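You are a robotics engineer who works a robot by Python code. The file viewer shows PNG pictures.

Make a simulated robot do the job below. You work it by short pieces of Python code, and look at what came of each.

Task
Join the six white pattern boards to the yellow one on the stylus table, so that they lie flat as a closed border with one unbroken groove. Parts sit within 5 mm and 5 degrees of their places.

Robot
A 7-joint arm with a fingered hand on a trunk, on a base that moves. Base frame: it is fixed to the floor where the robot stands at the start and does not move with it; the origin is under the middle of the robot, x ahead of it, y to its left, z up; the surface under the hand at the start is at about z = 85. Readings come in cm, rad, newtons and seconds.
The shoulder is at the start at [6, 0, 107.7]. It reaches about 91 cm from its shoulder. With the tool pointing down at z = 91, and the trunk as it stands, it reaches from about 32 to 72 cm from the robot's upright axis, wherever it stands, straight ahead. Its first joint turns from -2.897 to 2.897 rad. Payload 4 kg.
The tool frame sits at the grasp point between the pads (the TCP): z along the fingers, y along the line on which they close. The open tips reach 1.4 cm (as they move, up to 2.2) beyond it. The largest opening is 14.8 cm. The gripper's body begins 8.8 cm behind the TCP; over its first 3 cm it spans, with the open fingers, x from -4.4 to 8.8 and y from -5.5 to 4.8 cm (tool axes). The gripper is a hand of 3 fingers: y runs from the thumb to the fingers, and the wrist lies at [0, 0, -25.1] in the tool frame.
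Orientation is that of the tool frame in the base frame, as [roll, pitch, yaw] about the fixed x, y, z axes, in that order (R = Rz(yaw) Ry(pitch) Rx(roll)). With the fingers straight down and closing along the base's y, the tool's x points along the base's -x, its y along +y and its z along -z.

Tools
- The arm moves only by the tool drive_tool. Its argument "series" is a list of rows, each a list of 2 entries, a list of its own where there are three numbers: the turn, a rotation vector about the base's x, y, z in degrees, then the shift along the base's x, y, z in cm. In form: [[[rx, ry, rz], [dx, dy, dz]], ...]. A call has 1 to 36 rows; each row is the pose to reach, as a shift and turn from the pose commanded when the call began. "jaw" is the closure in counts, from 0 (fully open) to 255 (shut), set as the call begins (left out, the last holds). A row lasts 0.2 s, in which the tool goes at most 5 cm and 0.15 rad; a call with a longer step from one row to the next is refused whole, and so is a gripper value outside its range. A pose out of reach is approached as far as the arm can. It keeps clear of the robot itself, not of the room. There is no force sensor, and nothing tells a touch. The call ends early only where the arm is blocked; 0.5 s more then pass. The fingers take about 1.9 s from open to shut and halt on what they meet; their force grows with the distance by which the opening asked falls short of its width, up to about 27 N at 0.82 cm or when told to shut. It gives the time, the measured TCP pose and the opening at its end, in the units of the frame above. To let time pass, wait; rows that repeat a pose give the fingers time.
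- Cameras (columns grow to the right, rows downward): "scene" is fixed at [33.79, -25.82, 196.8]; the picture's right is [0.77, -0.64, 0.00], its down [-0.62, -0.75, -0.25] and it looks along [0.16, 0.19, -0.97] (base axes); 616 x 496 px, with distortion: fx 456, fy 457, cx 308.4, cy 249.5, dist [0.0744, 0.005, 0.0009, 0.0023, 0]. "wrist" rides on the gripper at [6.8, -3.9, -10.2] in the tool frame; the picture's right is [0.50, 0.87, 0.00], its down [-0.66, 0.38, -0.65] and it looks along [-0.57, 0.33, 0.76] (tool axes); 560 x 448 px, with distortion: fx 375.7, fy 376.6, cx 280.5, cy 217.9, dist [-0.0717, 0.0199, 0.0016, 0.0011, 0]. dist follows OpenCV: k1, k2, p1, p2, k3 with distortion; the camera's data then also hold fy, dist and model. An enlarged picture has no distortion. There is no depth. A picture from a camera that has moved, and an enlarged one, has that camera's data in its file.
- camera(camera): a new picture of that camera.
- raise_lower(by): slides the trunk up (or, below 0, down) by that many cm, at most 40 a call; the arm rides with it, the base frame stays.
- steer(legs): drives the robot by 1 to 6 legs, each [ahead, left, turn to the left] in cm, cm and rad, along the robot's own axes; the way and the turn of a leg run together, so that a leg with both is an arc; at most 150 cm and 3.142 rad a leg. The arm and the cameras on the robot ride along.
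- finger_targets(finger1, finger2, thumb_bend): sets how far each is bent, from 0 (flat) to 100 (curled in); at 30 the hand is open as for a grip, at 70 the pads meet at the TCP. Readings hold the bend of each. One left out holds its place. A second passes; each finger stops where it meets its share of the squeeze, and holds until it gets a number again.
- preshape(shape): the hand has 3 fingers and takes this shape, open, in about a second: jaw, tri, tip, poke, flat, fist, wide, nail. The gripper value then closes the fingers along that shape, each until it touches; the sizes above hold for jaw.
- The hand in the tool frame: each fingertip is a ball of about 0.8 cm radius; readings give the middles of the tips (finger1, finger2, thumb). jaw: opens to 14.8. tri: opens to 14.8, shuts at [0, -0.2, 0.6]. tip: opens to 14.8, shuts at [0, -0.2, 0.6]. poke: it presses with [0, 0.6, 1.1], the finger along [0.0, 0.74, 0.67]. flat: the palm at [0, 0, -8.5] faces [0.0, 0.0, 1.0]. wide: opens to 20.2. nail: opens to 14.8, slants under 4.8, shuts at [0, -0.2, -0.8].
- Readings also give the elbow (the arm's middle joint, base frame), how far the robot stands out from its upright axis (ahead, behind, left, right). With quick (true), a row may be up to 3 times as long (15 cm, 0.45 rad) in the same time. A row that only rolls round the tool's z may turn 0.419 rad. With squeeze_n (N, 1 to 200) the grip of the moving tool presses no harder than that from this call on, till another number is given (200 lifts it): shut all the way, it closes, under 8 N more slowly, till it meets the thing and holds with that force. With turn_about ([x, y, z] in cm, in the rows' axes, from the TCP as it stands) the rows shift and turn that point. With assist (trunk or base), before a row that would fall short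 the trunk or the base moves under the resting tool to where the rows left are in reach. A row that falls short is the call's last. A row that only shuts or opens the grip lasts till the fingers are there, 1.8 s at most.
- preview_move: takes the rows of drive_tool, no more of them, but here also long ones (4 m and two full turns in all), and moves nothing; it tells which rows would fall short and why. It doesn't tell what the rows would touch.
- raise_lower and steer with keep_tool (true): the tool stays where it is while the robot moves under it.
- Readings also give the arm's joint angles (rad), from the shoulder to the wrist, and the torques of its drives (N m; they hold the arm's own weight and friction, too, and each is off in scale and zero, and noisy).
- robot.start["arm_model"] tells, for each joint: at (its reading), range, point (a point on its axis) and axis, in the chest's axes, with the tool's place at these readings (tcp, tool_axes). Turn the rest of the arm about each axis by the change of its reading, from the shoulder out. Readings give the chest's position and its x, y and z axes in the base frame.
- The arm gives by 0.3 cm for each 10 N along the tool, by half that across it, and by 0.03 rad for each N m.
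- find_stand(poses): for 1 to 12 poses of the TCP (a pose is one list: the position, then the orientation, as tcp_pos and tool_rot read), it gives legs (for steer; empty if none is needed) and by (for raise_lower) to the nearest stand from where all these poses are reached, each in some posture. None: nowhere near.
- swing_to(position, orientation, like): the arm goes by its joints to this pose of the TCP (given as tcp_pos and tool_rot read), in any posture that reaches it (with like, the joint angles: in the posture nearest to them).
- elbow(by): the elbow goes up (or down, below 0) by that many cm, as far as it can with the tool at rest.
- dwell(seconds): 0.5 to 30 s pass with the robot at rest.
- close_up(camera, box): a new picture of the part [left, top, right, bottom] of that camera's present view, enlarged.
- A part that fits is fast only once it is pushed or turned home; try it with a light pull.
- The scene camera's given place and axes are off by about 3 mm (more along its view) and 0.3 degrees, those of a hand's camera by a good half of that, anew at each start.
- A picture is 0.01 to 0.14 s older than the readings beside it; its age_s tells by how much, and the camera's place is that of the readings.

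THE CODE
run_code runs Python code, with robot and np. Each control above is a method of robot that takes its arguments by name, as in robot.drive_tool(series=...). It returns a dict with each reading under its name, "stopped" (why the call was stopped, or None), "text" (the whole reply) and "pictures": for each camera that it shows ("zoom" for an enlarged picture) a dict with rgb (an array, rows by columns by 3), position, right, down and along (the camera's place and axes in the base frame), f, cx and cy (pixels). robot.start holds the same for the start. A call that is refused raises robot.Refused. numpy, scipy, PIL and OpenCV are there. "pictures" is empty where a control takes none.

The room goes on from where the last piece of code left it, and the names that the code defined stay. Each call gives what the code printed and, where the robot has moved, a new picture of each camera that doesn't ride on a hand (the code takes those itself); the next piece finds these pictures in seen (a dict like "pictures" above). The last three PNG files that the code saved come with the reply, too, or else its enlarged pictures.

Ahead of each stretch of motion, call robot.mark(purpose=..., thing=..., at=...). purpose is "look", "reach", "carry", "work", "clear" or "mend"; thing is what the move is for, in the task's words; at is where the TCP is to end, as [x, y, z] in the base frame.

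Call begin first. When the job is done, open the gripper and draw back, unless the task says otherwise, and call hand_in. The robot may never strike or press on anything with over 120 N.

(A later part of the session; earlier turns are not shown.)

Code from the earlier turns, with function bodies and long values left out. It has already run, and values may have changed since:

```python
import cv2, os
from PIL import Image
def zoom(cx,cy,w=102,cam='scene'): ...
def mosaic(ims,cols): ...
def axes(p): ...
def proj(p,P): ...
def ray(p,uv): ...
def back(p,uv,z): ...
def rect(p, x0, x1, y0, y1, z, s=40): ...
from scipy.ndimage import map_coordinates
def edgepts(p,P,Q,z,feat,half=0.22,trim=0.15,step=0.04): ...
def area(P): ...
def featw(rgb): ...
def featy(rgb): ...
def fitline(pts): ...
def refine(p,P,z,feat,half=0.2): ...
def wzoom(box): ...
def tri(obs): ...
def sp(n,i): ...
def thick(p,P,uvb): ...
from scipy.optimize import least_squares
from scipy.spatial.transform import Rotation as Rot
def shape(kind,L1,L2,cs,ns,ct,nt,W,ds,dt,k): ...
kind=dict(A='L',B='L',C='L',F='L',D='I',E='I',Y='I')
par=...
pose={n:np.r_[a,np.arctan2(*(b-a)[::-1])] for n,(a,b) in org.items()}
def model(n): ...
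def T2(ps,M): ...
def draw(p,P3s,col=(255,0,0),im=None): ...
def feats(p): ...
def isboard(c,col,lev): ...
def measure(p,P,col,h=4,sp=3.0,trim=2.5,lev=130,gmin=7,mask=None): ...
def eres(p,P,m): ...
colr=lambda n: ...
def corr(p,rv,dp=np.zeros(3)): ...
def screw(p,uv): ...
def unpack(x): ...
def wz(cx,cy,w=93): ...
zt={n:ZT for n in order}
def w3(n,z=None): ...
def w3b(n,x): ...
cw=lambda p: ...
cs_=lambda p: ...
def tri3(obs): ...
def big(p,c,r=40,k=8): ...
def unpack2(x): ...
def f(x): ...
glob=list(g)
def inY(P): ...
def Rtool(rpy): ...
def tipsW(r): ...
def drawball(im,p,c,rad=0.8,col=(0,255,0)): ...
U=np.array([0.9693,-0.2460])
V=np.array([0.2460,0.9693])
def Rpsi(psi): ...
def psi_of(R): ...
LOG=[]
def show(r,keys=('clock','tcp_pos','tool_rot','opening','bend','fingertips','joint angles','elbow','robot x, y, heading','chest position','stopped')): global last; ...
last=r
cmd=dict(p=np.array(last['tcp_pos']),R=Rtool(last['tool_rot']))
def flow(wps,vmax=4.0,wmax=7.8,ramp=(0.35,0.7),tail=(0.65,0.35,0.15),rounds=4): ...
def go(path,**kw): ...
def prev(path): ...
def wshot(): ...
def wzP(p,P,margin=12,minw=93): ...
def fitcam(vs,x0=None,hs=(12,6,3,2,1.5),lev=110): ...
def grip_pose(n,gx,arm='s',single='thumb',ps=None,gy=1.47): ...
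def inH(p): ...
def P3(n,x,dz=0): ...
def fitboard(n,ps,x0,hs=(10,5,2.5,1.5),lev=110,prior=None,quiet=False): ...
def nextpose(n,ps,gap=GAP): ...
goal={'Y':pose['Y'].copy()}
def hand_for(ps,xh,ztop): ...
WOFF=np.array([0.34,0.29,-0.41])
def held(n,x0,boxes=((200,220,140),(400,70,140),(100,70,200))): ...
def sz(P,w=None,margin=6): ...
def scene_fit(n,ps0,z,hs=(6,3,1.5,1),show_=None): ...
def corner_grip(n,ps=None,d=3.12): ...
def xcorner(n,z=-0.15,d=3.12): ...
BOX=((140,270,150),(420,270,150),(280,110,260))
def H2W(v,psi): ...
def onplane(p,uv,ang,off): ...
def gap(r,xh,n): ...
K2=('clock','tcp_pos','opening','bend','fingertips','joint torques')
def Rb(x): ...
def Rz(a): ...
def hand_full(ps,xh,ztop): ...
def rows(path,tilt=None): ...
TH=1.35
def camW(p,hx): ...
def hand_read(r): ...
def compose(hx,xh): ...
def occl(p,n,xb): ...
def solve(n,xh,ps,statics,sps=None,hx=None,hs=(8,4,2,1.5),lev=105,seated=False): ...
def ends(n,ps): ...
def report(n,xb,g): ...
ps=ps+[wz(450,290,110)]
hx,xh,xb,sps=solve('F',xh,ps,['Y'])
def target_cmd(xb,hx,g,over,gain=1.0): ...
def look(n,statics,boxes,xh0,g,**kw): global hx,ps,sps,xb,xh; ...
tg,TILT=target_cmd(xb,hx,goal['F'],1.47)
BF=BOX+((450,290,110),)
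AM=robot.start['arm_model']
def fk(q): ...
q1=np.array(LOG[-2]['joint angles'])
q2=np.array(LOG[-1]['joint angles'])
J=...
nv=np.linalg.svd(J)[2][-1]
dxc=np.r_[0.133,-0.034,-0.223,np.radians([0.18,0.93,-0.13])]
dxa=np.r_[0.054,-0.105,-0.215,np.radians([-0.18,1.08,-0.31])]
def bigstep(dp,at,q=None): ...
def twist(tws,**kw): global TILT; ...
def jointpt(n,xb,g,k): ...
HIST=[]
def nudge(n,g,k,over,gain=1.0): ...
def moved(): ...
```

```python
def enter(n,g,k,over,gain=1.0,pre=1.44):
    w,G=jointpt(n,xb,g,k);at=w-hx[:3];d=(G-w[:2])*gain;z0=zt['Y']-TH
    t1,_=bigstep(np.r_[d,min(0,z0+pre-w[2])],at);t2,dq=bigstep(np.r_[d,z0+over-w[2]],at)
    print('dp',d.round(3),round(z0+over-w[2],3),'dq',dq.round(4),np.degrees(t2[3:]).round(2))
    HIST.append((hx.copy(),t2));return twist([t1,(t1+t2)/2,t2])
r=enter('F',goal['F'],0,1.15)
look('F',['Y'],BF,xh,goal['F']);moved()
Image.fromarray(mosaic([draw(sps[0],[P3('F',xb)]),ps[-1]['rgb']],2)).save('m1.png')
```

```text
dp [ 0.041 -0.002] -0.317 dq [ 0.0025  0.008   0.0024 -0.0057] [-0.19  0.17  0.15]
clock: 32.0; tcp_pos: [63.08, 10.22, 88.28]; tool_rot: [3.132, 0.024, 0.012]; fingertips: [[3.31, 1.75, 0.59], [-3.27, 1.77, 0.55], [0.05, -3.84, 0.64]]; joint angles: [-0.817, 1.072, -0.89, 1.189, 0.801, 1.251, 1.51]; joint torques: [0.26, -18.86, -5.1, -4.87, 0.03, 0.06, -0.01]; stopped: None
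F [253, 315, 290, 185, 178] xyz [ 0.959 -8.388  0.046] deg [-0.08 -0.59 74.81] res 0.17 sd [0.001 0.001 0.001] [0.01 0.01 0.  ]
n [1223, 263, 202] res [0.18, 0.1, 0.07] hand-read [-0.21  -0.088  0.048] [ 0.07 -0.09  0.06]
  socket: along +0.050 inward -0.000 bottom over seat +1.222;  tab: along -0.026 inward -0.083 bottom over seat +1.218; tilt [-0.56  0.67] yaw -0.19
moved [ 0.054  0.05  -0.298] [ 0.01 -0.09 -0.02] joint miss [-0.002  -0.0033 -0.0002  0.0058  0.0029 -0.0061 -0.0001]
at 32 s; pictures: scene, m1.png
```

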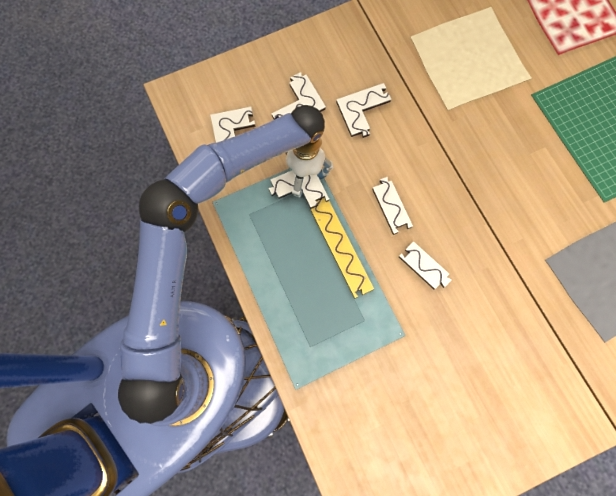

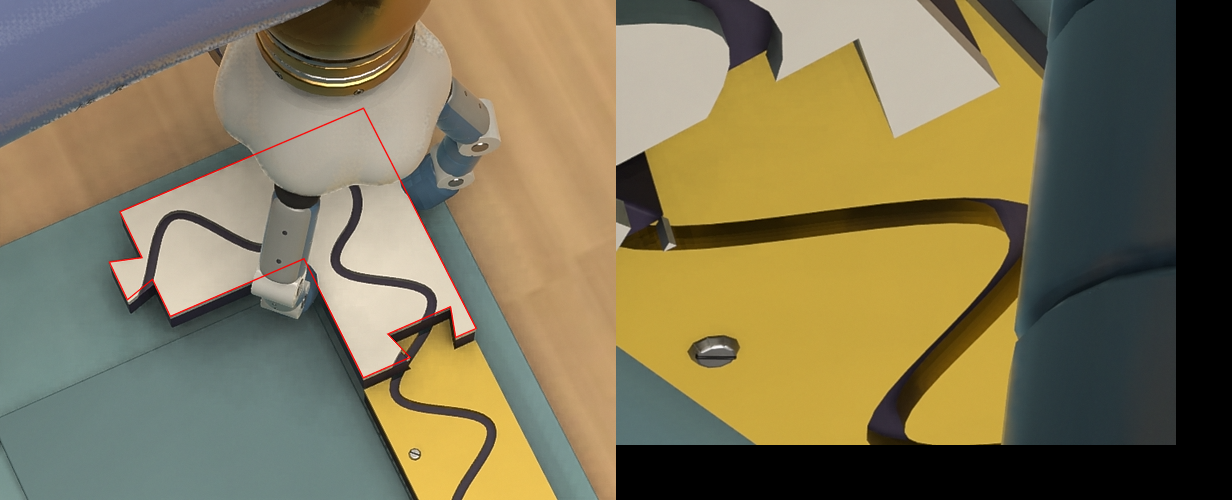

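```python
def side_profile(p,n,x,i,t0=0.2,t1=0.8):
    P=P3(n,x);a,b=P[i],P[(i+1)%len(P)];dz=np.arange(-1.7,0.2,0.02);nz=Rb(x)[:,2]
    G=(a+np.linspace(t0,t1,40)[:,None]*(b-a))[:,None]+dz[None,:,None]*nz;uv=proj(p,G)
    v=map_coordinates(p['rgb'][...,1].astype(float),[uv[...,1],uv[...,0]],order=1).mean(0);g=np.gradient(v)
    k=np.argmin(g[:45]);kk=np.arange(max(k-4,0),k+5);w=np.clip(-g[kk],0,None)**2
    return round((dz[kk]*w).sum()/w.sum(),3),v[::5].round().astype(int)
print(side_profile(sps[0],'F',xb,7,0.1,0.5));print(side_profile(inH(ps[3]),'F',xh,0,0.8,0.97));print(side_profile(inH(ps[3]),'F',xh,1,0.03,0.2))
# shape from the wrist pictures
def fitshape(n,ps,xh):
    mm=[measure(inH(p),P3(n,xh),'w',h=5,lev=105) for p in ps]
    def f(y):
        M=shape(kind[n],*y[6:12],glob[0],*y[12:15]);P=np.c_[M,np.zeros(len(M))]@Rb(y[:6]).T+y[:3]
        return np.concatenate([eres(inH(p),P,m)+0.1 for p,m in zip(ps,mm)])
    s=least_squares(f,np.r_[xh,par[n],glob[1:]],loss='cauchy',f_scale=0.4,x_scale='jac')
    print(s.x[:3].round(3),np.degrees(s.x[3:6]).round(2),s.x[6:].round(3),np.median(abs(s.fun)).round(3),'was',np.round(par[n],3),np.round(glob,3));return s.x
y=fitshape('F',ps[1:],xh)
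z1=wz(410,285,93);z2=sz(np.array([np.r_[T2(goal['F'],[0.5,2.6]),87.5]]),102)
Image.fromarray(mosaic([cv2.resize(z1['rgb'],None,fx=2,fy=2,interpolation=cv2.INTER_CUBIC),cv2.resize(z2['rgb'][170:330,220:400],None,fx=5,fy=5,interpolation=cv2.INTER_CUBIC)],2)).save('m1.png')
```

```text
(np.float64(-1.323), array([ 58,  57,  57,  54,  40,  31,  31,  32,  32,  32,  33,  33,  31,  35,  79, 118, 116, 159, 205]))
(np.float64(-1.363), array([ 55,  53,  51,  48,  41,  40,  40,  40,  40,  40,  40,  40,  40,  39,  82, 108, 106, 138, 158]))
(np.float64(-1.347), array([ 55,  55,  55,  53,  44,  41,  41,  41,  41,  41,  41,  41,  41,  39, 100, 120, 118, 134, 141]))
[ 0.954 -8.397  0.039] [-0.17 -0.59 74.83] [11.112 11.428  2.008  2.129  2.842  1.074  1.332  1.335  0.298] 0.092 was [11.107 11.397  2.009  2.115  2.845  1.079] [5.223 1.332 1.332 0.299]
at 32 s; pictures: none, as the robot has not moved
```

View /workdir/runs/start0/m1.png

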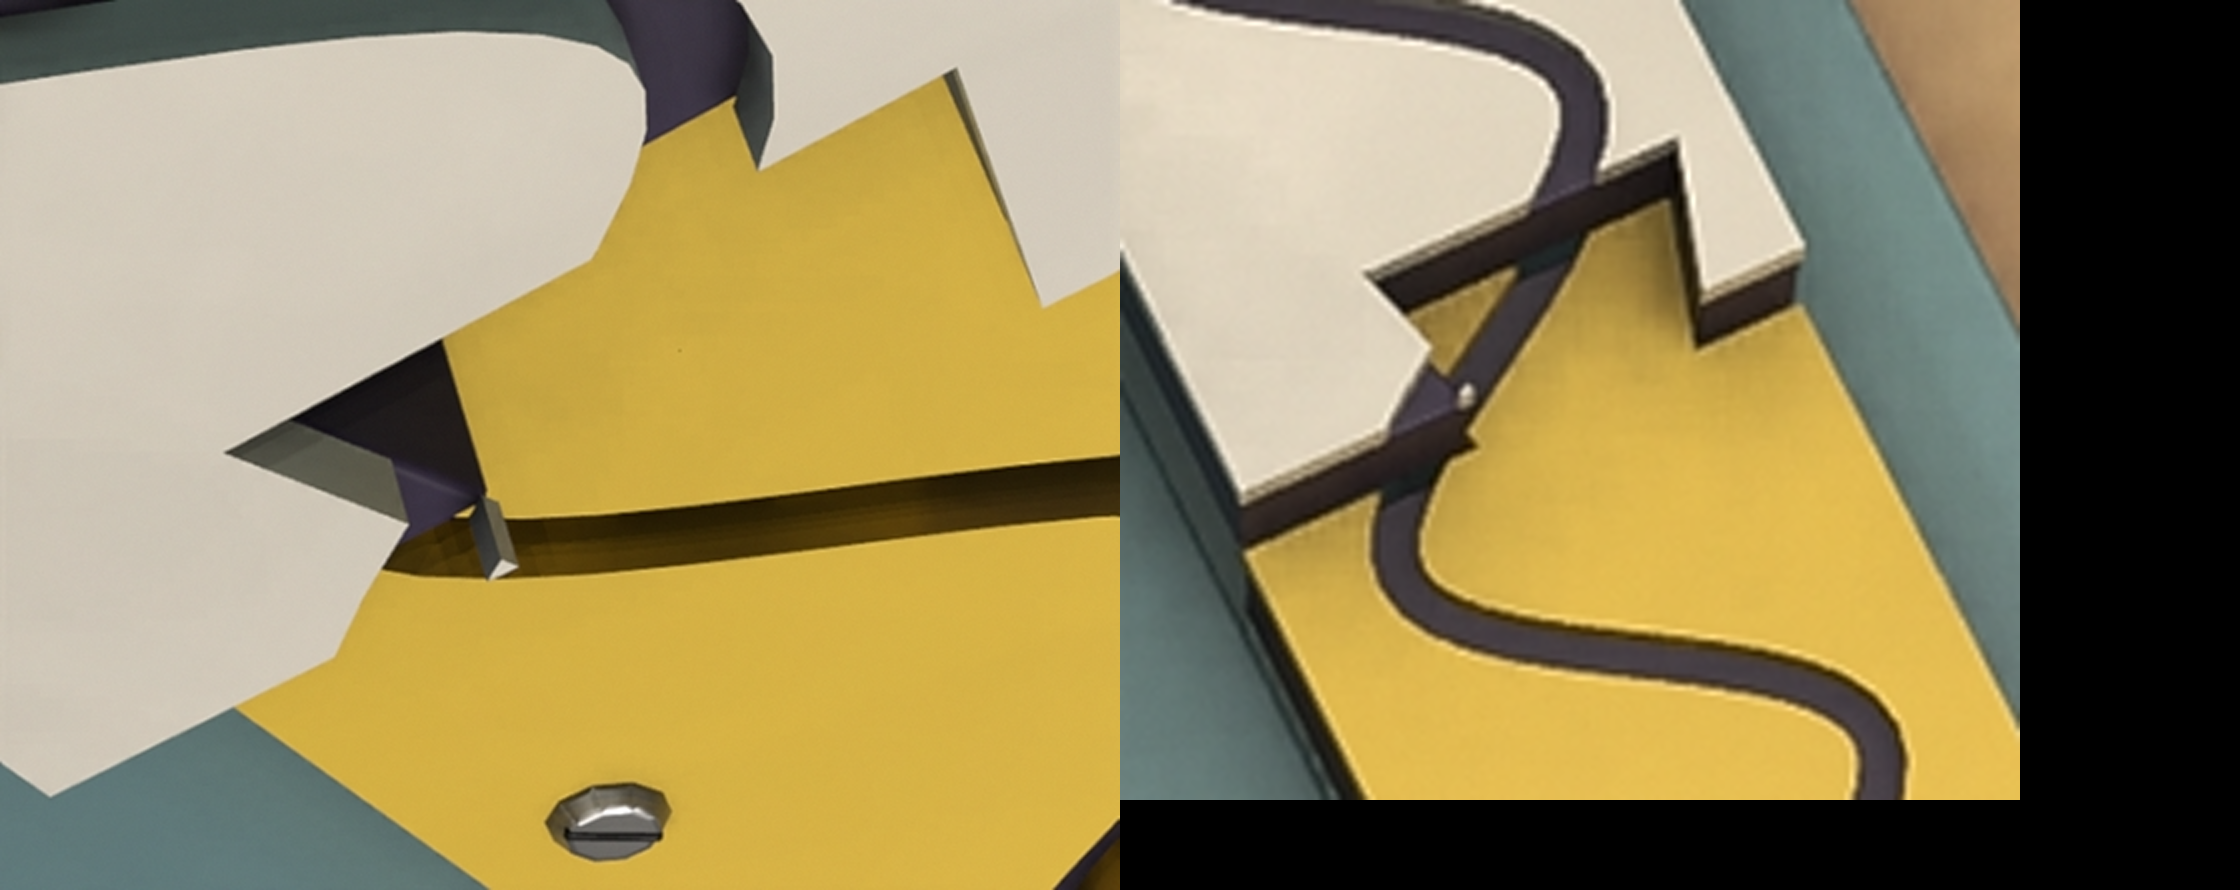

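```python
def slide(n,g,k,over,gain=0.7,steps=3,**kw):
    w,G=jointpt(n,xb,g,k);dp=np.r_[(G-w[:2])*gain,zt['Y']-TH+over-w[2]];tw=np.r_[dp,0,0,0];print('dp',dp.round(3))
    HIST.append((hx.copy(),tw));return twist([tw*[1,1,(i+1)/steps,0,0,0] for i in range(steps)],**kw)
r=slide('F',goal['F'],0,0.82)
look('F',['Y'],BF,xh,goal['F']);moved()
Image.fromarray(mosaic([draw(sps[0],[P3('F',xb)]),ps[-1]['rgb']],2)).save('m1.png')
```

```text
dp [-0.009 -0.034 -0.402]
clock: 32.9; tcp_pos: [62.99, 10.15, 87.83]; tool_rot: [3.132, 0.024, 0.012]; fingertips: [[3.31, 1.75, 0.59], [-3.27, 1.77, 0.55], [0.05, -3.84, 0.64]]; joint angles: [-0.817, 1.077, -0.887, 1.19, 0.803, 1.244, 1.508]; joint torques: [0.39, -18.77, -5.05, -5.01, 0.05, 0.05, 0.02]; stopped: None
F [258, 314, 290, 166, 179] xyz [ 0.959 -8.388  0.047] deg [-0.07 -0.6  74.81] res 0.17 sd [0.001 0.001 0.001] [0.01 0.01 0.  ]
n [1213, 263, 166] res [0.18, 0.1, 0.07] hand-read [-0.121 -0.019  0.059] [0.1  0.1  0.12]
  socket: along +0.050 inward -0.003 bottom over seat +0.783;  tab: along -0.021 inward -0.074 bottom over seat +0.810; tilt [-0.53  0.86] yaw -0.13
moved [-0.001 -0.001 -0.439] [0.03 0.2  0.05] joint miss [ 0.0029  0.0025  0.0015 -0.0058  0.      0.0048  0.0008]
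at 33 s; pictures: scene, m1.png
```

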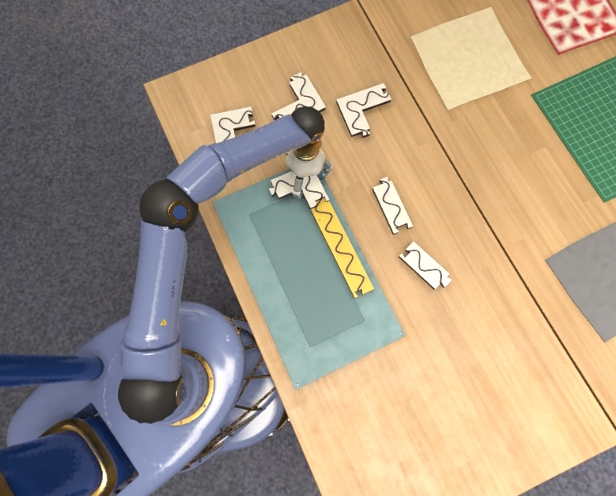

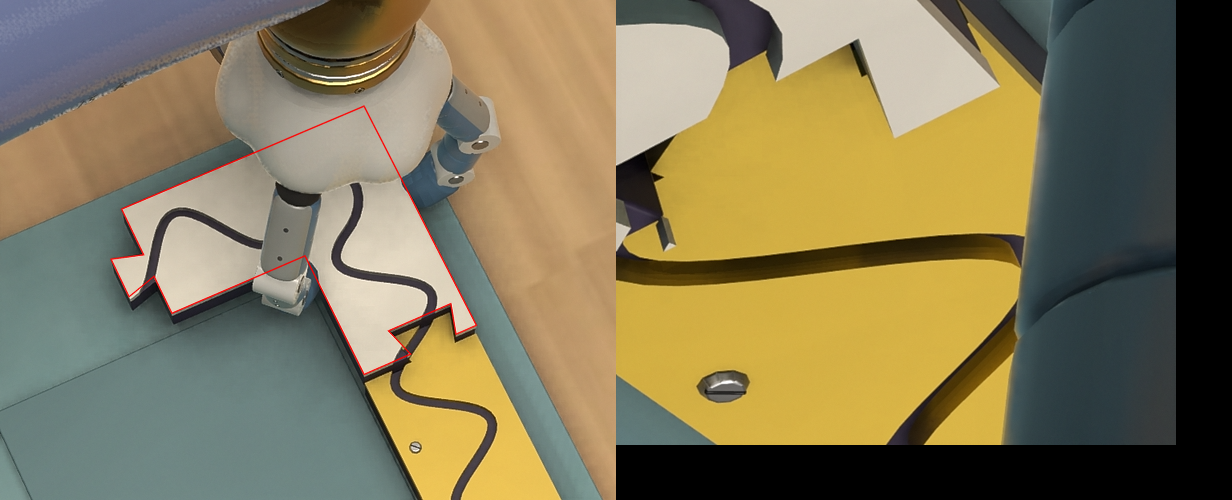

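```python
r=slide('F',goal['F'],0,0.15,gain=0.7)
look('F',['Y'],BF,xh,goal['F']);moved();gap(last,xh,'F')
print((P3('F',xb)[:,2]-zt['Y']).round(2))
Image.fromarray(mosaic([draw(sps[0],[P3('F',xb)]),ps[-1]['rgb']],2)).save('m2.png')
```

```text
dp [-0.01  -0.033 -0.633]
clock: 33.9; tcp_pos: [62.89, 9.94, 87.25]; tool_rot: [3.132, 0.024, 0.012]; fingertips: [[3.31, 1.75, 0.59], [-3.27, 1.77, 0.55], [0.01, -3.91, 0.58]]; joint angles: [-0.815, 1.084, -0.881, 1.197, 0.806, 1.232, 1.503]; joint torques: [0.25, -18.89, -5.26, -4.19, -0.21, 0.09, 0.0]; stopped: None
F [269, 315, 290, 156, 178] xyz [ 0.987 -8.353  0.076] deg [-0.23 -0.51 74.95] res 0.18 sd [0.001 0.001 0.001] [0.01 0.01 0.  ]
n [1217, 259, 160] res [0.19, 0.11, 0.06] hand-read [-0.023  0.084  0.04 ] [ 0.1  -0.05  0.11]
  socket: along -0.021 inward -0.046 bottom over seat +0.209;  tab: along -0.046 inward +0.022 bottom over seat +0.200; tilt [-0.69  0.8 ] yaw 0.0
moved [-0.002 -0.107 -0.6  ] [ 0.   -0.16 -0.  ] joint miss [-0.0014 -0.0024 -0.001   0.0052  0.0001 -0.0041 -0.0026]
  tip to edge, tip above top: [(0.53, -0.66), (0.6, -0.56), (0.48, -0.6)]
[0.2  0.03 0.15 0.18 0.19 0.22 0.2  0.23 0.16 0.25 0.23 0.21 0.18 0.21]
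at 34 s; pictures: scene, m2.png
```

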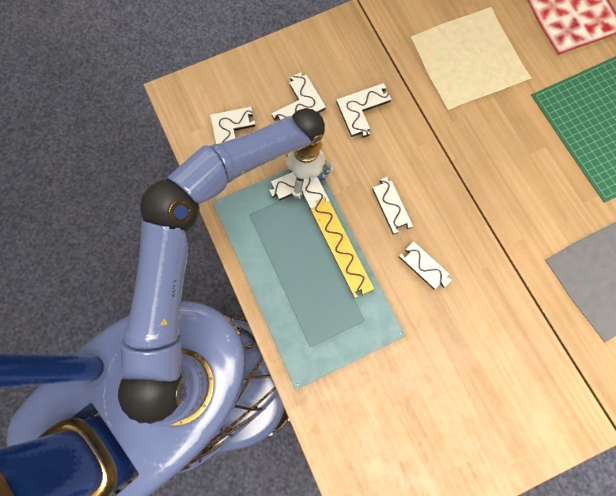

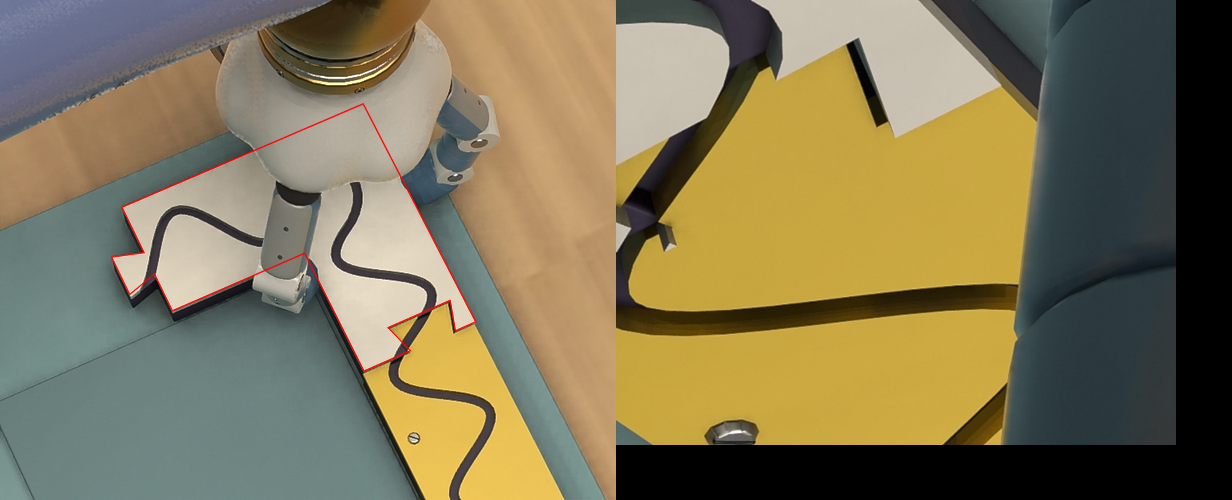

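```python
def release(jaw=105,up=4.5,sink=0.08):
    global TILT
    p=cmd['p'].copy();ps_=cmd['psi']
    path=np.array([[p[0],p[1],p[2]+dz,ps_] for dz in (-sink,-sink,-sink,0.3,1.3,up*0.7,up)])
    robot.mark(purpose='clear',thing='white pattern board',at=path[-1][:3].round(2).tolist())
    return go(path,jaw=jaw)
r=release()
def seat(n,ps0=None):
    ps0=goal[n] if ps0 is None else ps0
    xs,p=scene_fit(n,ps0,zt['Y'],hs=(4,2,1.5,1));pose[n]=xs[[0,1,5]].copy();zt[n]=zt['Y'];report(n,xs,goal[n]);return p,xs
p,xs=seat('F')
xf=fitboard('F',[p],xs,hs=(2,1))
W=wshot()
zc=cs_(zoom(240,345,102))
Image.fromarray(mosaic([p['rgb'],W['rgb'],zc['rgb']],3)).save('m3.png')
```

```text
clock: 36.8; tcp_pos: [62.96, 9.97, 91.87]; tool_rot: [3.132, 0.024, 0.012]; opening: 8.66; bend: [47.0, 47.0, 46.0]; fingertips: [[4.37, 2.47, 0.59], [-4.43, 2.63, 0.54], [-0.01, -5.07, 0.61]]; joint angles: [-0.826, 1.03, -0.929, 1.162, 0.784, 1.323, 1.52]; elbow: [31.41, 8.87, 123.03]; robot x, y, heading: [2.84, -10.84, 0.002]; chest position: [3.06, -11.19, 107.68]; stopped: None
err [-0.04 -0.15  0.06] [-0.1  -0.08 -0.23]
F [294] xyz [64.294  1.986 86.802] deg [-0.   -0.   75.16] res 0.13 sd [0.003 0.003 0.   ] [0.   0.   0.02]
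  socket: along +0.024 inward -0.045 bottom over seat +0.000;  tab: along -0.126 inward -0.129 bottom over seat -0.000; tilt [-0. -0.] yaw -0.6
F [298] xyz [64.23   1.92  87.044] deg [-0.4  -0.1  75.04] res 0.05 sd [0.008 0.01  0.031] [0.07 0.08 0.02]
at 37 s; pictures: scene, m3.png
```

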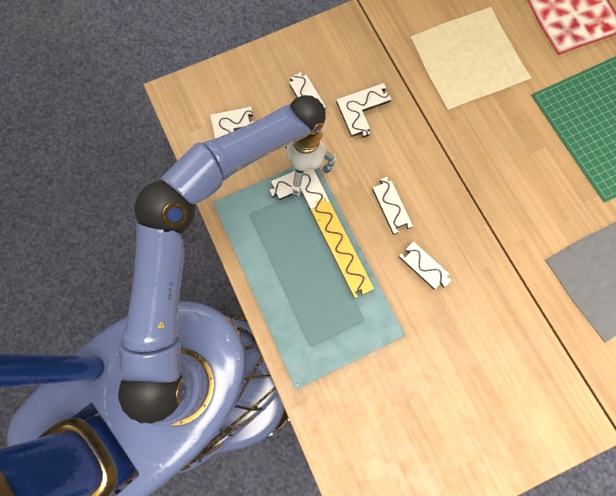

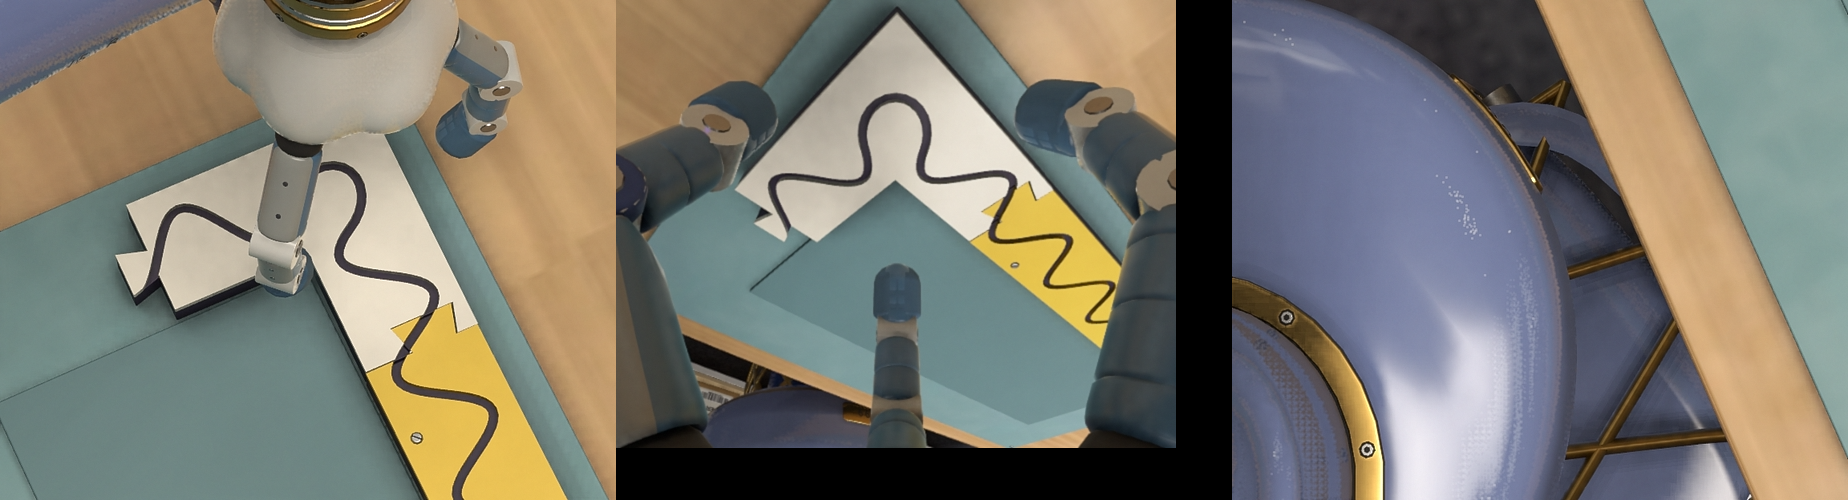

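```python
def invcomp(hx,xb):
    R=Rb(hx).T@Rb(xb);th=xb[5]-hx[5];rv=Rot.from_matrix(R@Rz(-th)).as_rotvec()
    return np.r_[Rb(hx).T@(xb[:3]-hx[:3]),rv[:2],th+rv[2]]
def check(n,statics,boxes):
    x0=invcomp(hand_read(last),np.r_[pose[n][:2],zt[n],0,0,pose[n][2]])
    look(n,statics,boxes,x0,goal[n],seated=True);print('top over Y',(P3(n,xb)[:,2]-zt['Y']).round(2))
check('F',['Y'],((400,210,110),(160,190,110),(280,100,240),(450,280,140)))
sil=np.array([(1440,70),(1480,105),(1515,150),(1545,205),(1565,270),(1575,340),(1576,400)])-[1232,0]
ed=np.array([(1535,0),(1640,240),(1750,495)])-[1232,0]
for zz in (78,85,90): print(zz,(back(zc,sil,zz)[:,:2]@U).round(2))
print('edge',(back(zc,ed,84.85)[:,:2]@U).round(2))
zw=wz(190,410,190)
Image.fromarray(mosaic([ps[1]['rgb'],ps[2]['rgb'],np.clip(zw['rgb']*1.5,0,255).astype(np.uint8)],3)).save('m4.png')
```

```text
F [292, 269, 273, 304, 0] xyz [ 1.092 -8.336 -4.681] deg [ 0.48 -1.2  74.36] res 0.13 sd [0.001 0.    0.001] [0.01 0.01 0.  ]
n [1137, 293, 603] res [0.15, 0.13, 0.07] hand-read [-0.114  0.086 -0.017] [ 0.   -0.14  0.06]
  socket: along +0.018 inward -0.043 bottom over seat +0.020;  tab: along -0.129 inward -0.130 bottom over seat +0.010; tilt [-0.06 -0.  ] yaw -0.64
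top over Y [0.02 0.01 0.01 0.01 0.01 0.01 0.01 0.01 0.01 0.02 0.02 0.02 0.02 0.02]
78 [25.29 26.25 26.86 27.11 26.81 26.06 25.13]
85 [26.1  27.01 27.58 27.81 27.53 26.82 25.96]
90 [26.68 27.55 28.1  28.32 28.05 27.37 26.54]
edge [30.65 30.67 30.63]
at 37 s; pictures: m4.png
```

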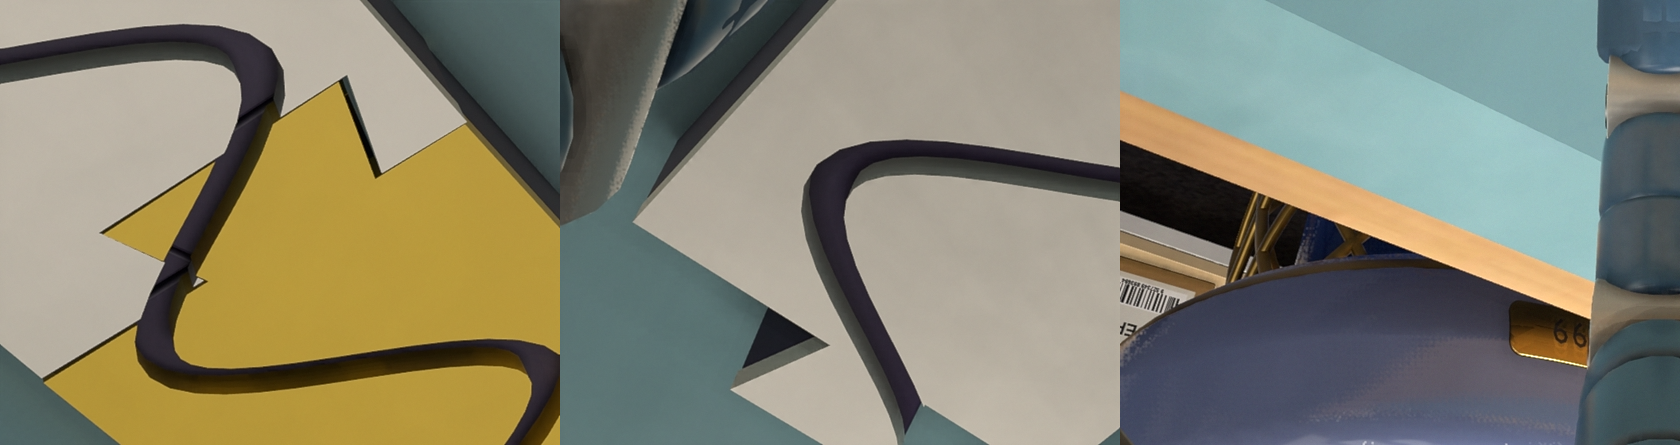

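```python
pose['F']=np.r_[xb[:2],xb[5]]
def drive(du,dv):
    global TILT
    hd=np.arctan2(last['chest axes'][0][1],last['chest axes'][0][0]);d=du*U+dv*V
    dl=np.array([[np.cos(hd),np.sin(hd)],[-np.sin(hd),np.cos(hd)]])@d
    before=last;r=robot.steer(legs=[[float(dl[0]),float(dl[1]),0.0]]);show(r)
    hd2=np.arctan2(r['chest axes'][0][1],r['chest axes'][0][0]);Rd=Rz(hd2-hd)
    sh=0.5*(np.array(r['tcp_pos'])-before['tcp_pos'])+0.5*(Rd@(np.array(before['tcp_pos'])-before['chest position'])+r['chest position']-before['tcp_pos']);sh[2]=0
    cmd['p']=cmd['p']+sh;cmd['R']=Rd@cmd['R'];cmd['psi']+=np.degrees(hd2-hd);TILT=cmd['R']@Rpsi(cmd['psi']).T
    s=np.array(r['chest position'][:2])+6*np.array([np.cos(hd2),np.sin(hd2)]);print('shoulder u,v',(s@U).round(2),(s@V).round(2),'heading',round(hd2,4),r['text'] if r['stopped'] else '')
    return r
def wristdist(q4):
    q=np.array(AM['at']);q[3]=q4;t,Rt,J=fk(q);return np.linalg.norm(t-Rt[:,2]*25.06-np.array(AM['point'][1]))
print([(a,round(wristdist(a),2)) for a in (0.035,0.1,0.2,0.3,0.4,0.5)])
c,psi=corner_grip('B');c=c-WOFF[:2];print(c,psi)
robot.mark(purpose='reach',thing='white corner pattern board',at=[round(c[0],2),round(c[1],2),86.72])
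r=drive(0.5,25)
```

```text
[(0.035, np.float64(66.12)), (0.1, np.float64(66.28)), (0.2, np.float64(66.4)), (0.3, np.float64(66.35)), (0.4, np.float64(66.14)), (0.5, np.float64(65.76))]
[78.15537543 26.6113209 ] -85.92952224319048
clock: 38.8; tcp_pos: [69.76, 33.46, 91.78]; tool_rot: [3.132, 0.025, 0.01]; opening: 8.66; bend: [47.0, 47.0, 46.0]; fingertips: [[4.37, 2.47, 0.59], [-4.43, 2.63, 0.54], [-0.01, -5.07, 0.61]]; joint angles: [-0.824, 1.031, -0.929, 1.161, 0.784, 1.323, 1.52]; elbow: [38.25, 32.56, 122.98]; robot x, y, heading: [10.06, 12.48, 0.001]; chest position: [9.86, 12.54, 107.69]; stopped: None
shoulder u,v 12.29 16.06 heading 0.0001
at 39 s; pictures: scene
```

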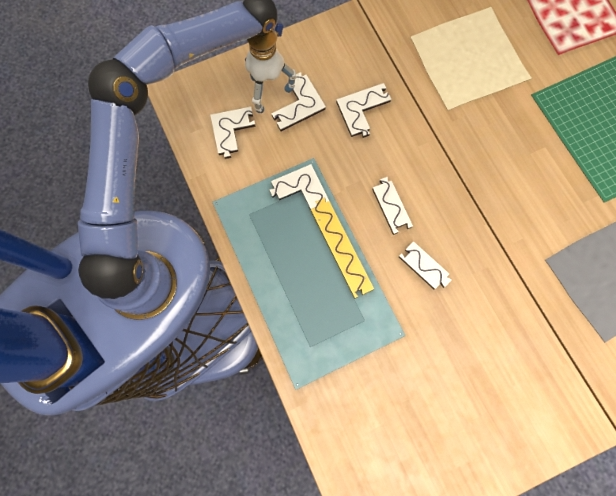

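```python
TILT=np.eye(3)
path=flow([[c[0],c[1]+0.1,91.3,psi],[c[0],c[1]+0.1,86.72,psi]],vmax=2,wmax=8.2,rounds=3);print(path.round(1)[-6:]);prev(path)
t=robot.preview_move(series=rows(path))['text']
if 'every row' in t:
    r=go(path,jaw=100)
    BB=((140,270,150),(440,290,150),(280,110,260))
    xh,ps=held('B',xcorner('B',-0.1),BB);print(xcorner('B'));gap(r,xh,'B')
    Image.fromarray(draw(inH(ps[0]),[P3('B',xh)])).resize((1120,896)).save('w.png')
```

```text
[[ 76.8  27.9  91.  -71.4]
 [ 77.5  27.2  90.5 -79.3]
 [ 78.1  26.7  89.  -85.5]
 [ 78.2  26.7  87.7 -85.9]
 [ 78.2  26.7  87.  -85.9]
 [ 78.2  26.7  86.7 -85.9]]
15 every row is in reach
fingertips at the last pose, as now bent (base frame): [[75.8, 22.1, 86.1], [75.1, 30.9, 86.1], [83.1, 27.0, 86.1]]
clock: 42.1; tcp_pos: [78.08, 26.46, 86.79]; tool_rot: [3.139, 0.0, -1.504]; opening: 8.95; bend: [46.0, 46.0, 46.0]; fingertips: [[4.56, 2.52, 0.57], [-4.65, 2.7, 0.62], [0.11, -5.35, 0.55]]; joint angles: [-0.543, 1.318, -1.056, 0.756, 1.018, 1.429, 2.972]; elbow: [45.51, 26.58, 114.53]; robot x, y, heading: [10.04, 12.44, 0.001]; chest position: [9.95, 12.55, 107.89]; stopped: None
err [-0.08 -0.25  0.07] [-0.01  0.15 -0.24]
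B [368, 301, 313, 265] xyz [  0.547 -11.017  -0.138] deg [ 0.22  0.11 75.29] res 0.13 sd [0.001 0.    0.001] [0.01 0.01 0.  ]
[  0.24036345 -11.15770571  -0.15         0.           0.           1.30899694]
  tip to edge, tip above top: [(1.72, -0.46), (1.89, -0.52), (1.88, -0.48)]
at 42 s; pictures: scene, w.png
```

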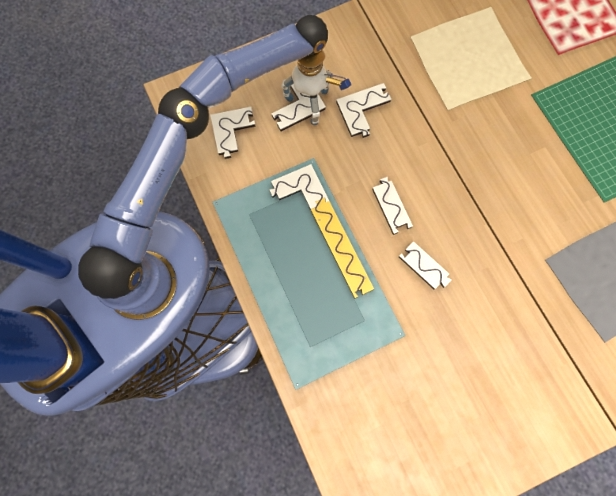

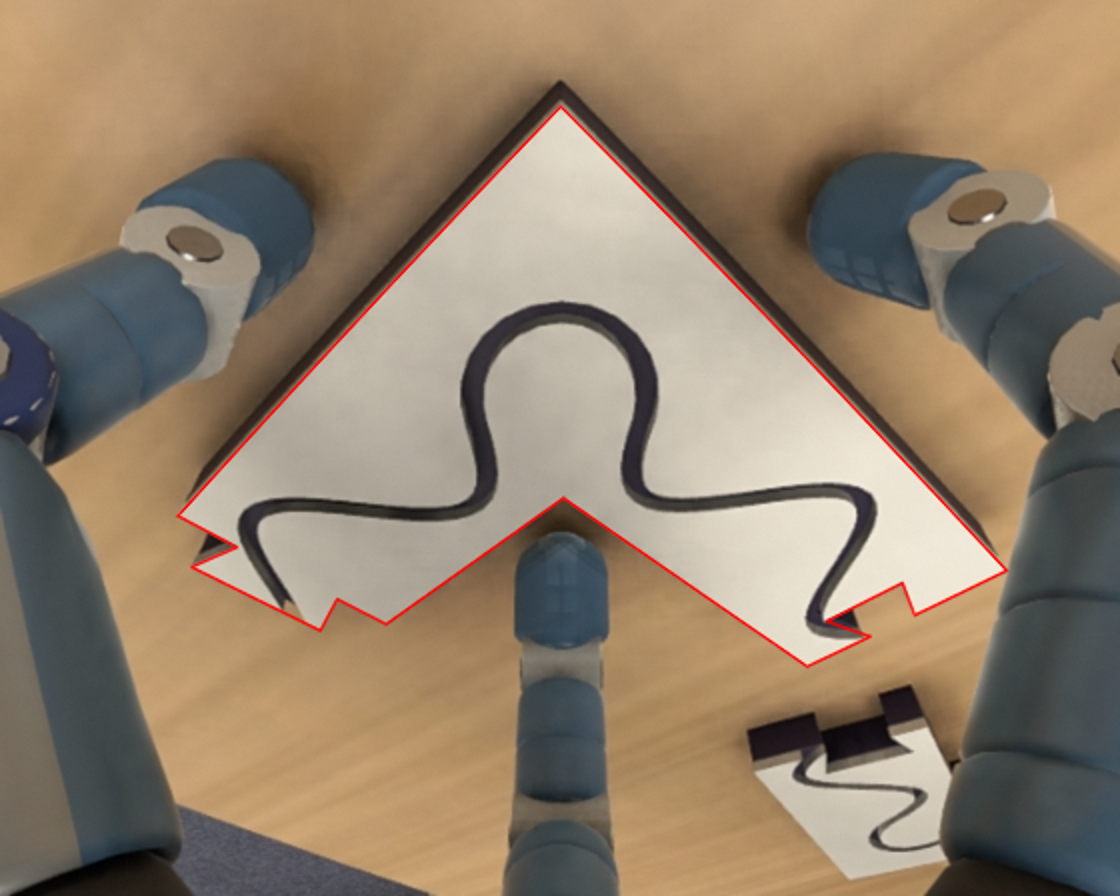

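```python
r=robot.drive_tool(series=[[[0,0,0],[0,0,0]]],jaw=158,squeeze_n=8);show(r,K2)
xh,ps=held('B',xh,BB);gap(r,xh,'B')
gB=nextpose('F',pose['F'],0.045);print(gB[:2],np.degrees(gB[2]),goal['B'][:2],np.degrees(goal['B'][2]))
Image.fromarray(draw(inH(ps[0]),[P3('B',xh)])).save('w2.png')
```

```text
clock: 43.7; tcp_pos: [78.13, 26.47, 86.76]; opening: 6.22; bend: [54.0, 54.0, 53.0]; fingertips: [[3.27, 1.9, 0.43], [-3.3, 1.85, 0.5], [-0.02, -3.8, 0.5]]; joint torques: [0.64, -20.86, -4.83, -4.05, -0.05, 0.13, 0.04]
B [308, 240, 255, 203] xyz [  0.343 -11.086  -0.066] deg [ 0.14 -0.03 75.04] res 0.12 sd [0.001 0.    0.001] [0.01 0.01 0.  ]
  tip to edge, tip above top: [(0.46, -0.39), (0.63, -0.45), (0.45, -0.47)]
[56.08438306 15.65381879] 165.11886631539682 [55.91298841 15.56886111] 165.76060693535246
at 44 s; pictures: scene, w2.png
```

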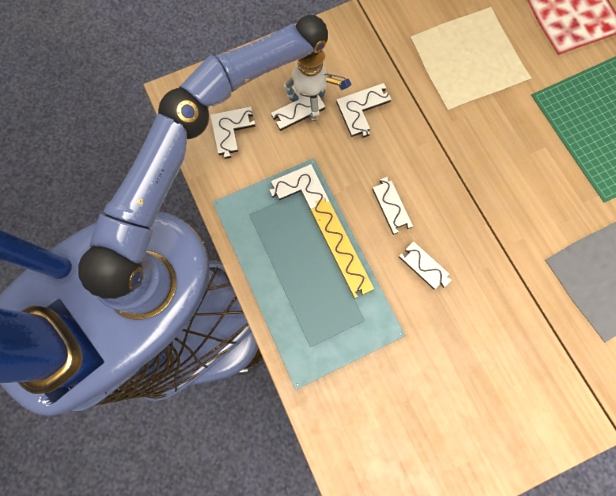

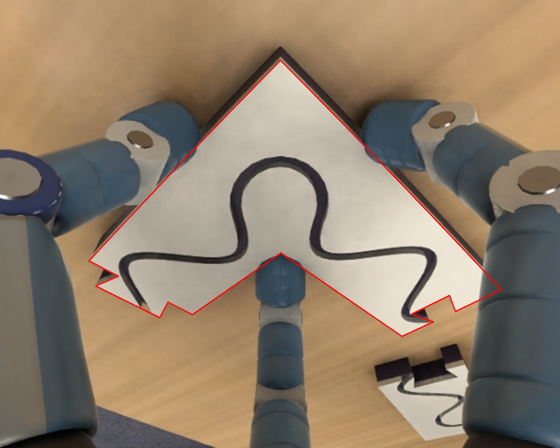

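```python
def mate(n,k,other,yaw,gp=0.045):
    """pose of n with its end k (0 socket, 1 tab) centred on the placed board 'other'"""
    if k==0: g=nextpose(other,pose[other],gp)
    else:
        rel=nextpose(n,np.zeros(3),gp);th=pose[other][2]-rel[2];g=np.r_[pose[other][:2]-T2([0,0,th],rel[:2]),th]
    e=ends(n,g)[k];P=T2(g,e);return np.r_[P-T2([0,0,yaw],e),yaw]
gB=mate('B',0,'F',np.radians(165.6))
tg,TILT=hand_full(gB,xh,88.5);tg[:2]+=[0.12,0.2];print(tg,np.degrees(Rot.from_matrix(TILT).as_rotvec()))
robot.mark(purpose='carry',thing='white corner pattern board',at=[round(tg[0],2),round(tg[1],2),87.2])
p=cmd['p'].copy();p0=cmd['psi']
def carry_path(tg,zc=91.8,via=(),vmax=3.2,wmax=8.2,lift=(0.25,0.7,1.4)):
    p=cmd['p'].copy();p0=cmd['psi'];a=np.array([[p[0],p[1],p[2]+d,p0] for d in lift])
    cmd['p']=a[-1][:3].copy();D=tg-a[-1]
    b=flow([np.r_[a[-1][:2]+0.04*D[:2],zc,p0+0.04*D[3]]]+list(via)+[np.r_[tg[:2]-0.03*D[:2],zc,tg[3]-0.02*D[3]],tg],vmax=vmax,wmax=wmax,ramp=(0.45,0.8))
    cmd['p']=p;return np.vstack([a,b])
path=carry_path(tg);print(path.round(1));prev(path)
```

```text
[44.76059649 15.12331672 88.94916299 90.56096054] [-0.02850982 -0.13897837  0.        ]
[[ 78.2  26.7  87.  -85.9]
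 [ 78.2  26.7  87.4 -85.9]
 [ 78.2  26.7  88.1 -85.9]
 [ 77.7  26.5  89.4 -83.3]
 [ 76.5  26.1  90.6 -76.9]
 [ 75.   25.6  91.  -68.9]
 [ 73.5  25.1  91.3 -60.9]
 [ 72.   24.6  91.5 -52.9]
 [ 70.5  24.   91.6 -44.9]
 [ 69.   23.5  91.7 -37. ]
 [ 67.5  23.   91.7 -29. ]
 [ 66.   22.5  91.8 -21. ]
 [ 64.5  22.   91.8 -13. ]
 [ 63.   21.4  91.8  -5. ]
 [ 61.5  20.9  91.8   3. ]
 [ 60.   20.4  91.8  11. ]
 [ 58.5  19.9  91.8  19. ]
 [ 57.   19.4  91.8  27. ]
 [ 55.5  18.9  91.7  35. ]
 [ 54.   18.3  91.7  42.9]
 [ 52.5  17.8  91.6  50.9]
 [ 51.   17.3  91.6  58.9]
 [ 49.5  16.8  91.4  66.9]
 [ 48.   16.2  91.3  74.9]
 [ 46.4  15.7  90.9  82.9]
 [ 45.4  15.3  90.3  88.1]
 [ 44.9  15.2  89.4  90. ]
 [ 44.8  15.1  88.9  90.6]]
28 every row is in reach
fingertips at the last pose, as now bent (base frame): [[46.5, 18.4, 88.4], [46.6, 11.8, 88.4], [40.8, 15.1, 88.4]]
at 44 s; pictures: scene
```

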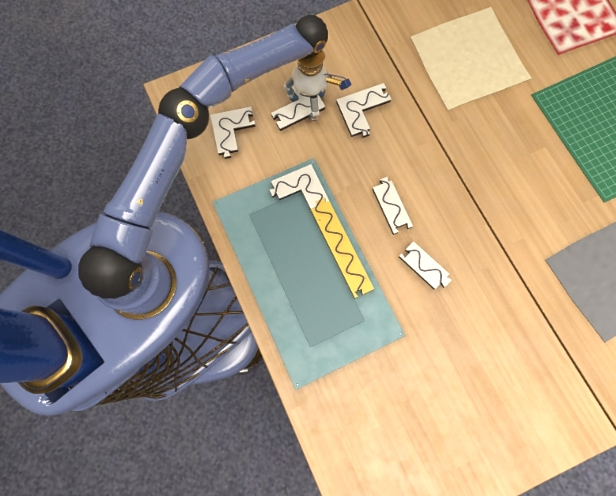

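```python
r=go(path)
BB=((140,270,150),(440,290,150),(280,110,260),(430,320,110))
look('B',['F','Y'],BB,xh,gB);gap(r,xh,'B')
def pic(n,statics,name='m1.png'):
    Image.fromarray(mosaic([draw(sps[0],[P3(n,xb)]),draw(camW(ps[0],hx),[w3(k) for k in statics],(0,0,255),draw(inH(ps[0]),[P3(n,xh)])),ps[-1]['rgb']],3)).save(name)
pic('B',['F','Y'])
```

```text
clock: 49.7; tcp_pos: [44.65, 15.14, 89.03]; tool_rot: [3.136, -0.001, 1.578]; opening: 6.15; bend: [54.0, 54.0, 53.0]; fingertips: [[3.31, 1.78, 0.47], [-3.3, 1.85, 0.5], [0.0, -3.81, 0.62]]; joint angles: [-0.817, 0.239, -0.778, 2.443, 0.33, 0.546, -0.239]; elbow: [24.84, 18.45, 140.14]; robot x, y, heading: [10.04, 12.44, 0.001]; chest position: [9.79, 12.56, 107.71]; stopped: None
err [-0.11  0.02  0.08] [ 0.09 -0.18 -0.15]
B [266, 303, 153, 59, 110] xyz [  0.362 -11.055  -0.158] deg [ 0.53 -0.74 75.41] res 0.1 sd [0.001 0.001 0.001] [0.01 0.01 0.01]
n [935, 295, 303] res [0.11, 0.05, 0.1] hand-read [-0.066 -0.013 -0.116] [-0.05  0.19  0.05]
  socket: along +0.134 inward -0.189 bottom over seat +1.545;  tab: along -0.139 inward -0.093 bottom over seat +1.556; tilt [0.77 0.43] yaw 0.27
  tip to edge, tip above top: [(0.52, -0.44), (0.63, -0.38), (0.46, -0.6)]
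at 50 s; pictures: scene, m1.png
```

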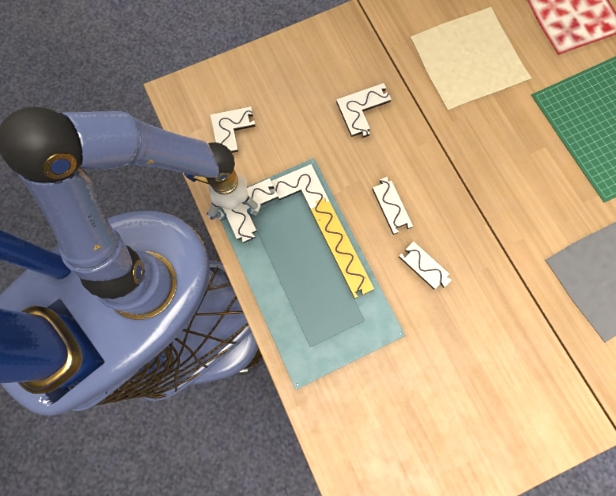

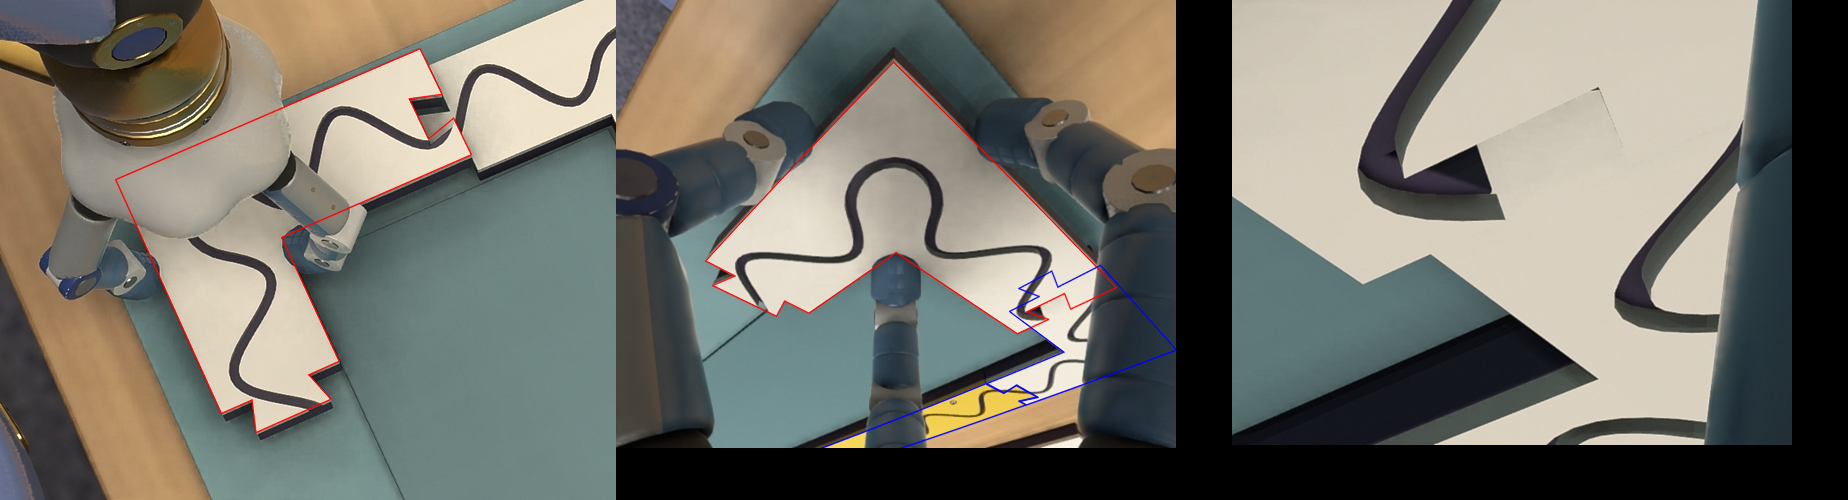

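```python
tg,TILT=target_cmd(xb,hx,gB,1.5);print(tg-np.r_[cmd['p'],cmd['psi']])
r=go(np.array([(np.r_[cmd['p'],cmd['psi']]+tg)/2,tg]))
look('B',['F','Y'],BB,xh,gB);pic('B',['F','Y'],'m2.png')
```

```text
[ 0.08254222 -0.15122018 -0.14618766 -0.26775233]
clock: 50.4; tcp_pos: [44.64, 15.05, 88.75]; tool_rot: [3.13, 0.01, 1.57]; opening: 6.19; bend: [54.0, 54.0, 53.0]; fingertips: [[3.31, 1.78, 0.47], [-3.31, 1.94, 0.58], [0.0, -3.81, 0.62]]; joint angles: [-0.829, 0.244, -0.785, 2.443, 0.319, 0.536, -0.216]; elbow: [24.68, 18.43, 139.61]; robot x, y, heading: [10.04, 12.44, 0.001]; chest position: [9.78, 12.56, 107.7]; stopped: None
err [-0.2   0.08 -0.05] [ 0.23 -0.1  -0.33]
B [274, 303, 156, 182, 111] xyz [  0.314 -11.057  -0.179] deg [ 0.62 -0.85 75.21] res 0.11 sd [0.001 0.    0.001] [0.   0.01 0.  ]
n [1039, 299, 326] res [0.12, 0.05, 0.15] hand-read [ 0.078 -0.02   0.118] [-0.04  0.22  0.11]
  socket: along -0.033 inward -0.003 bottom over seat +1.553;  tab: along -0.062 inward -0.016 bottom over seat +1.568; tilt [0.24 0.18] yaw -0.31
at 50 s; pictures: scene, m2.png
```

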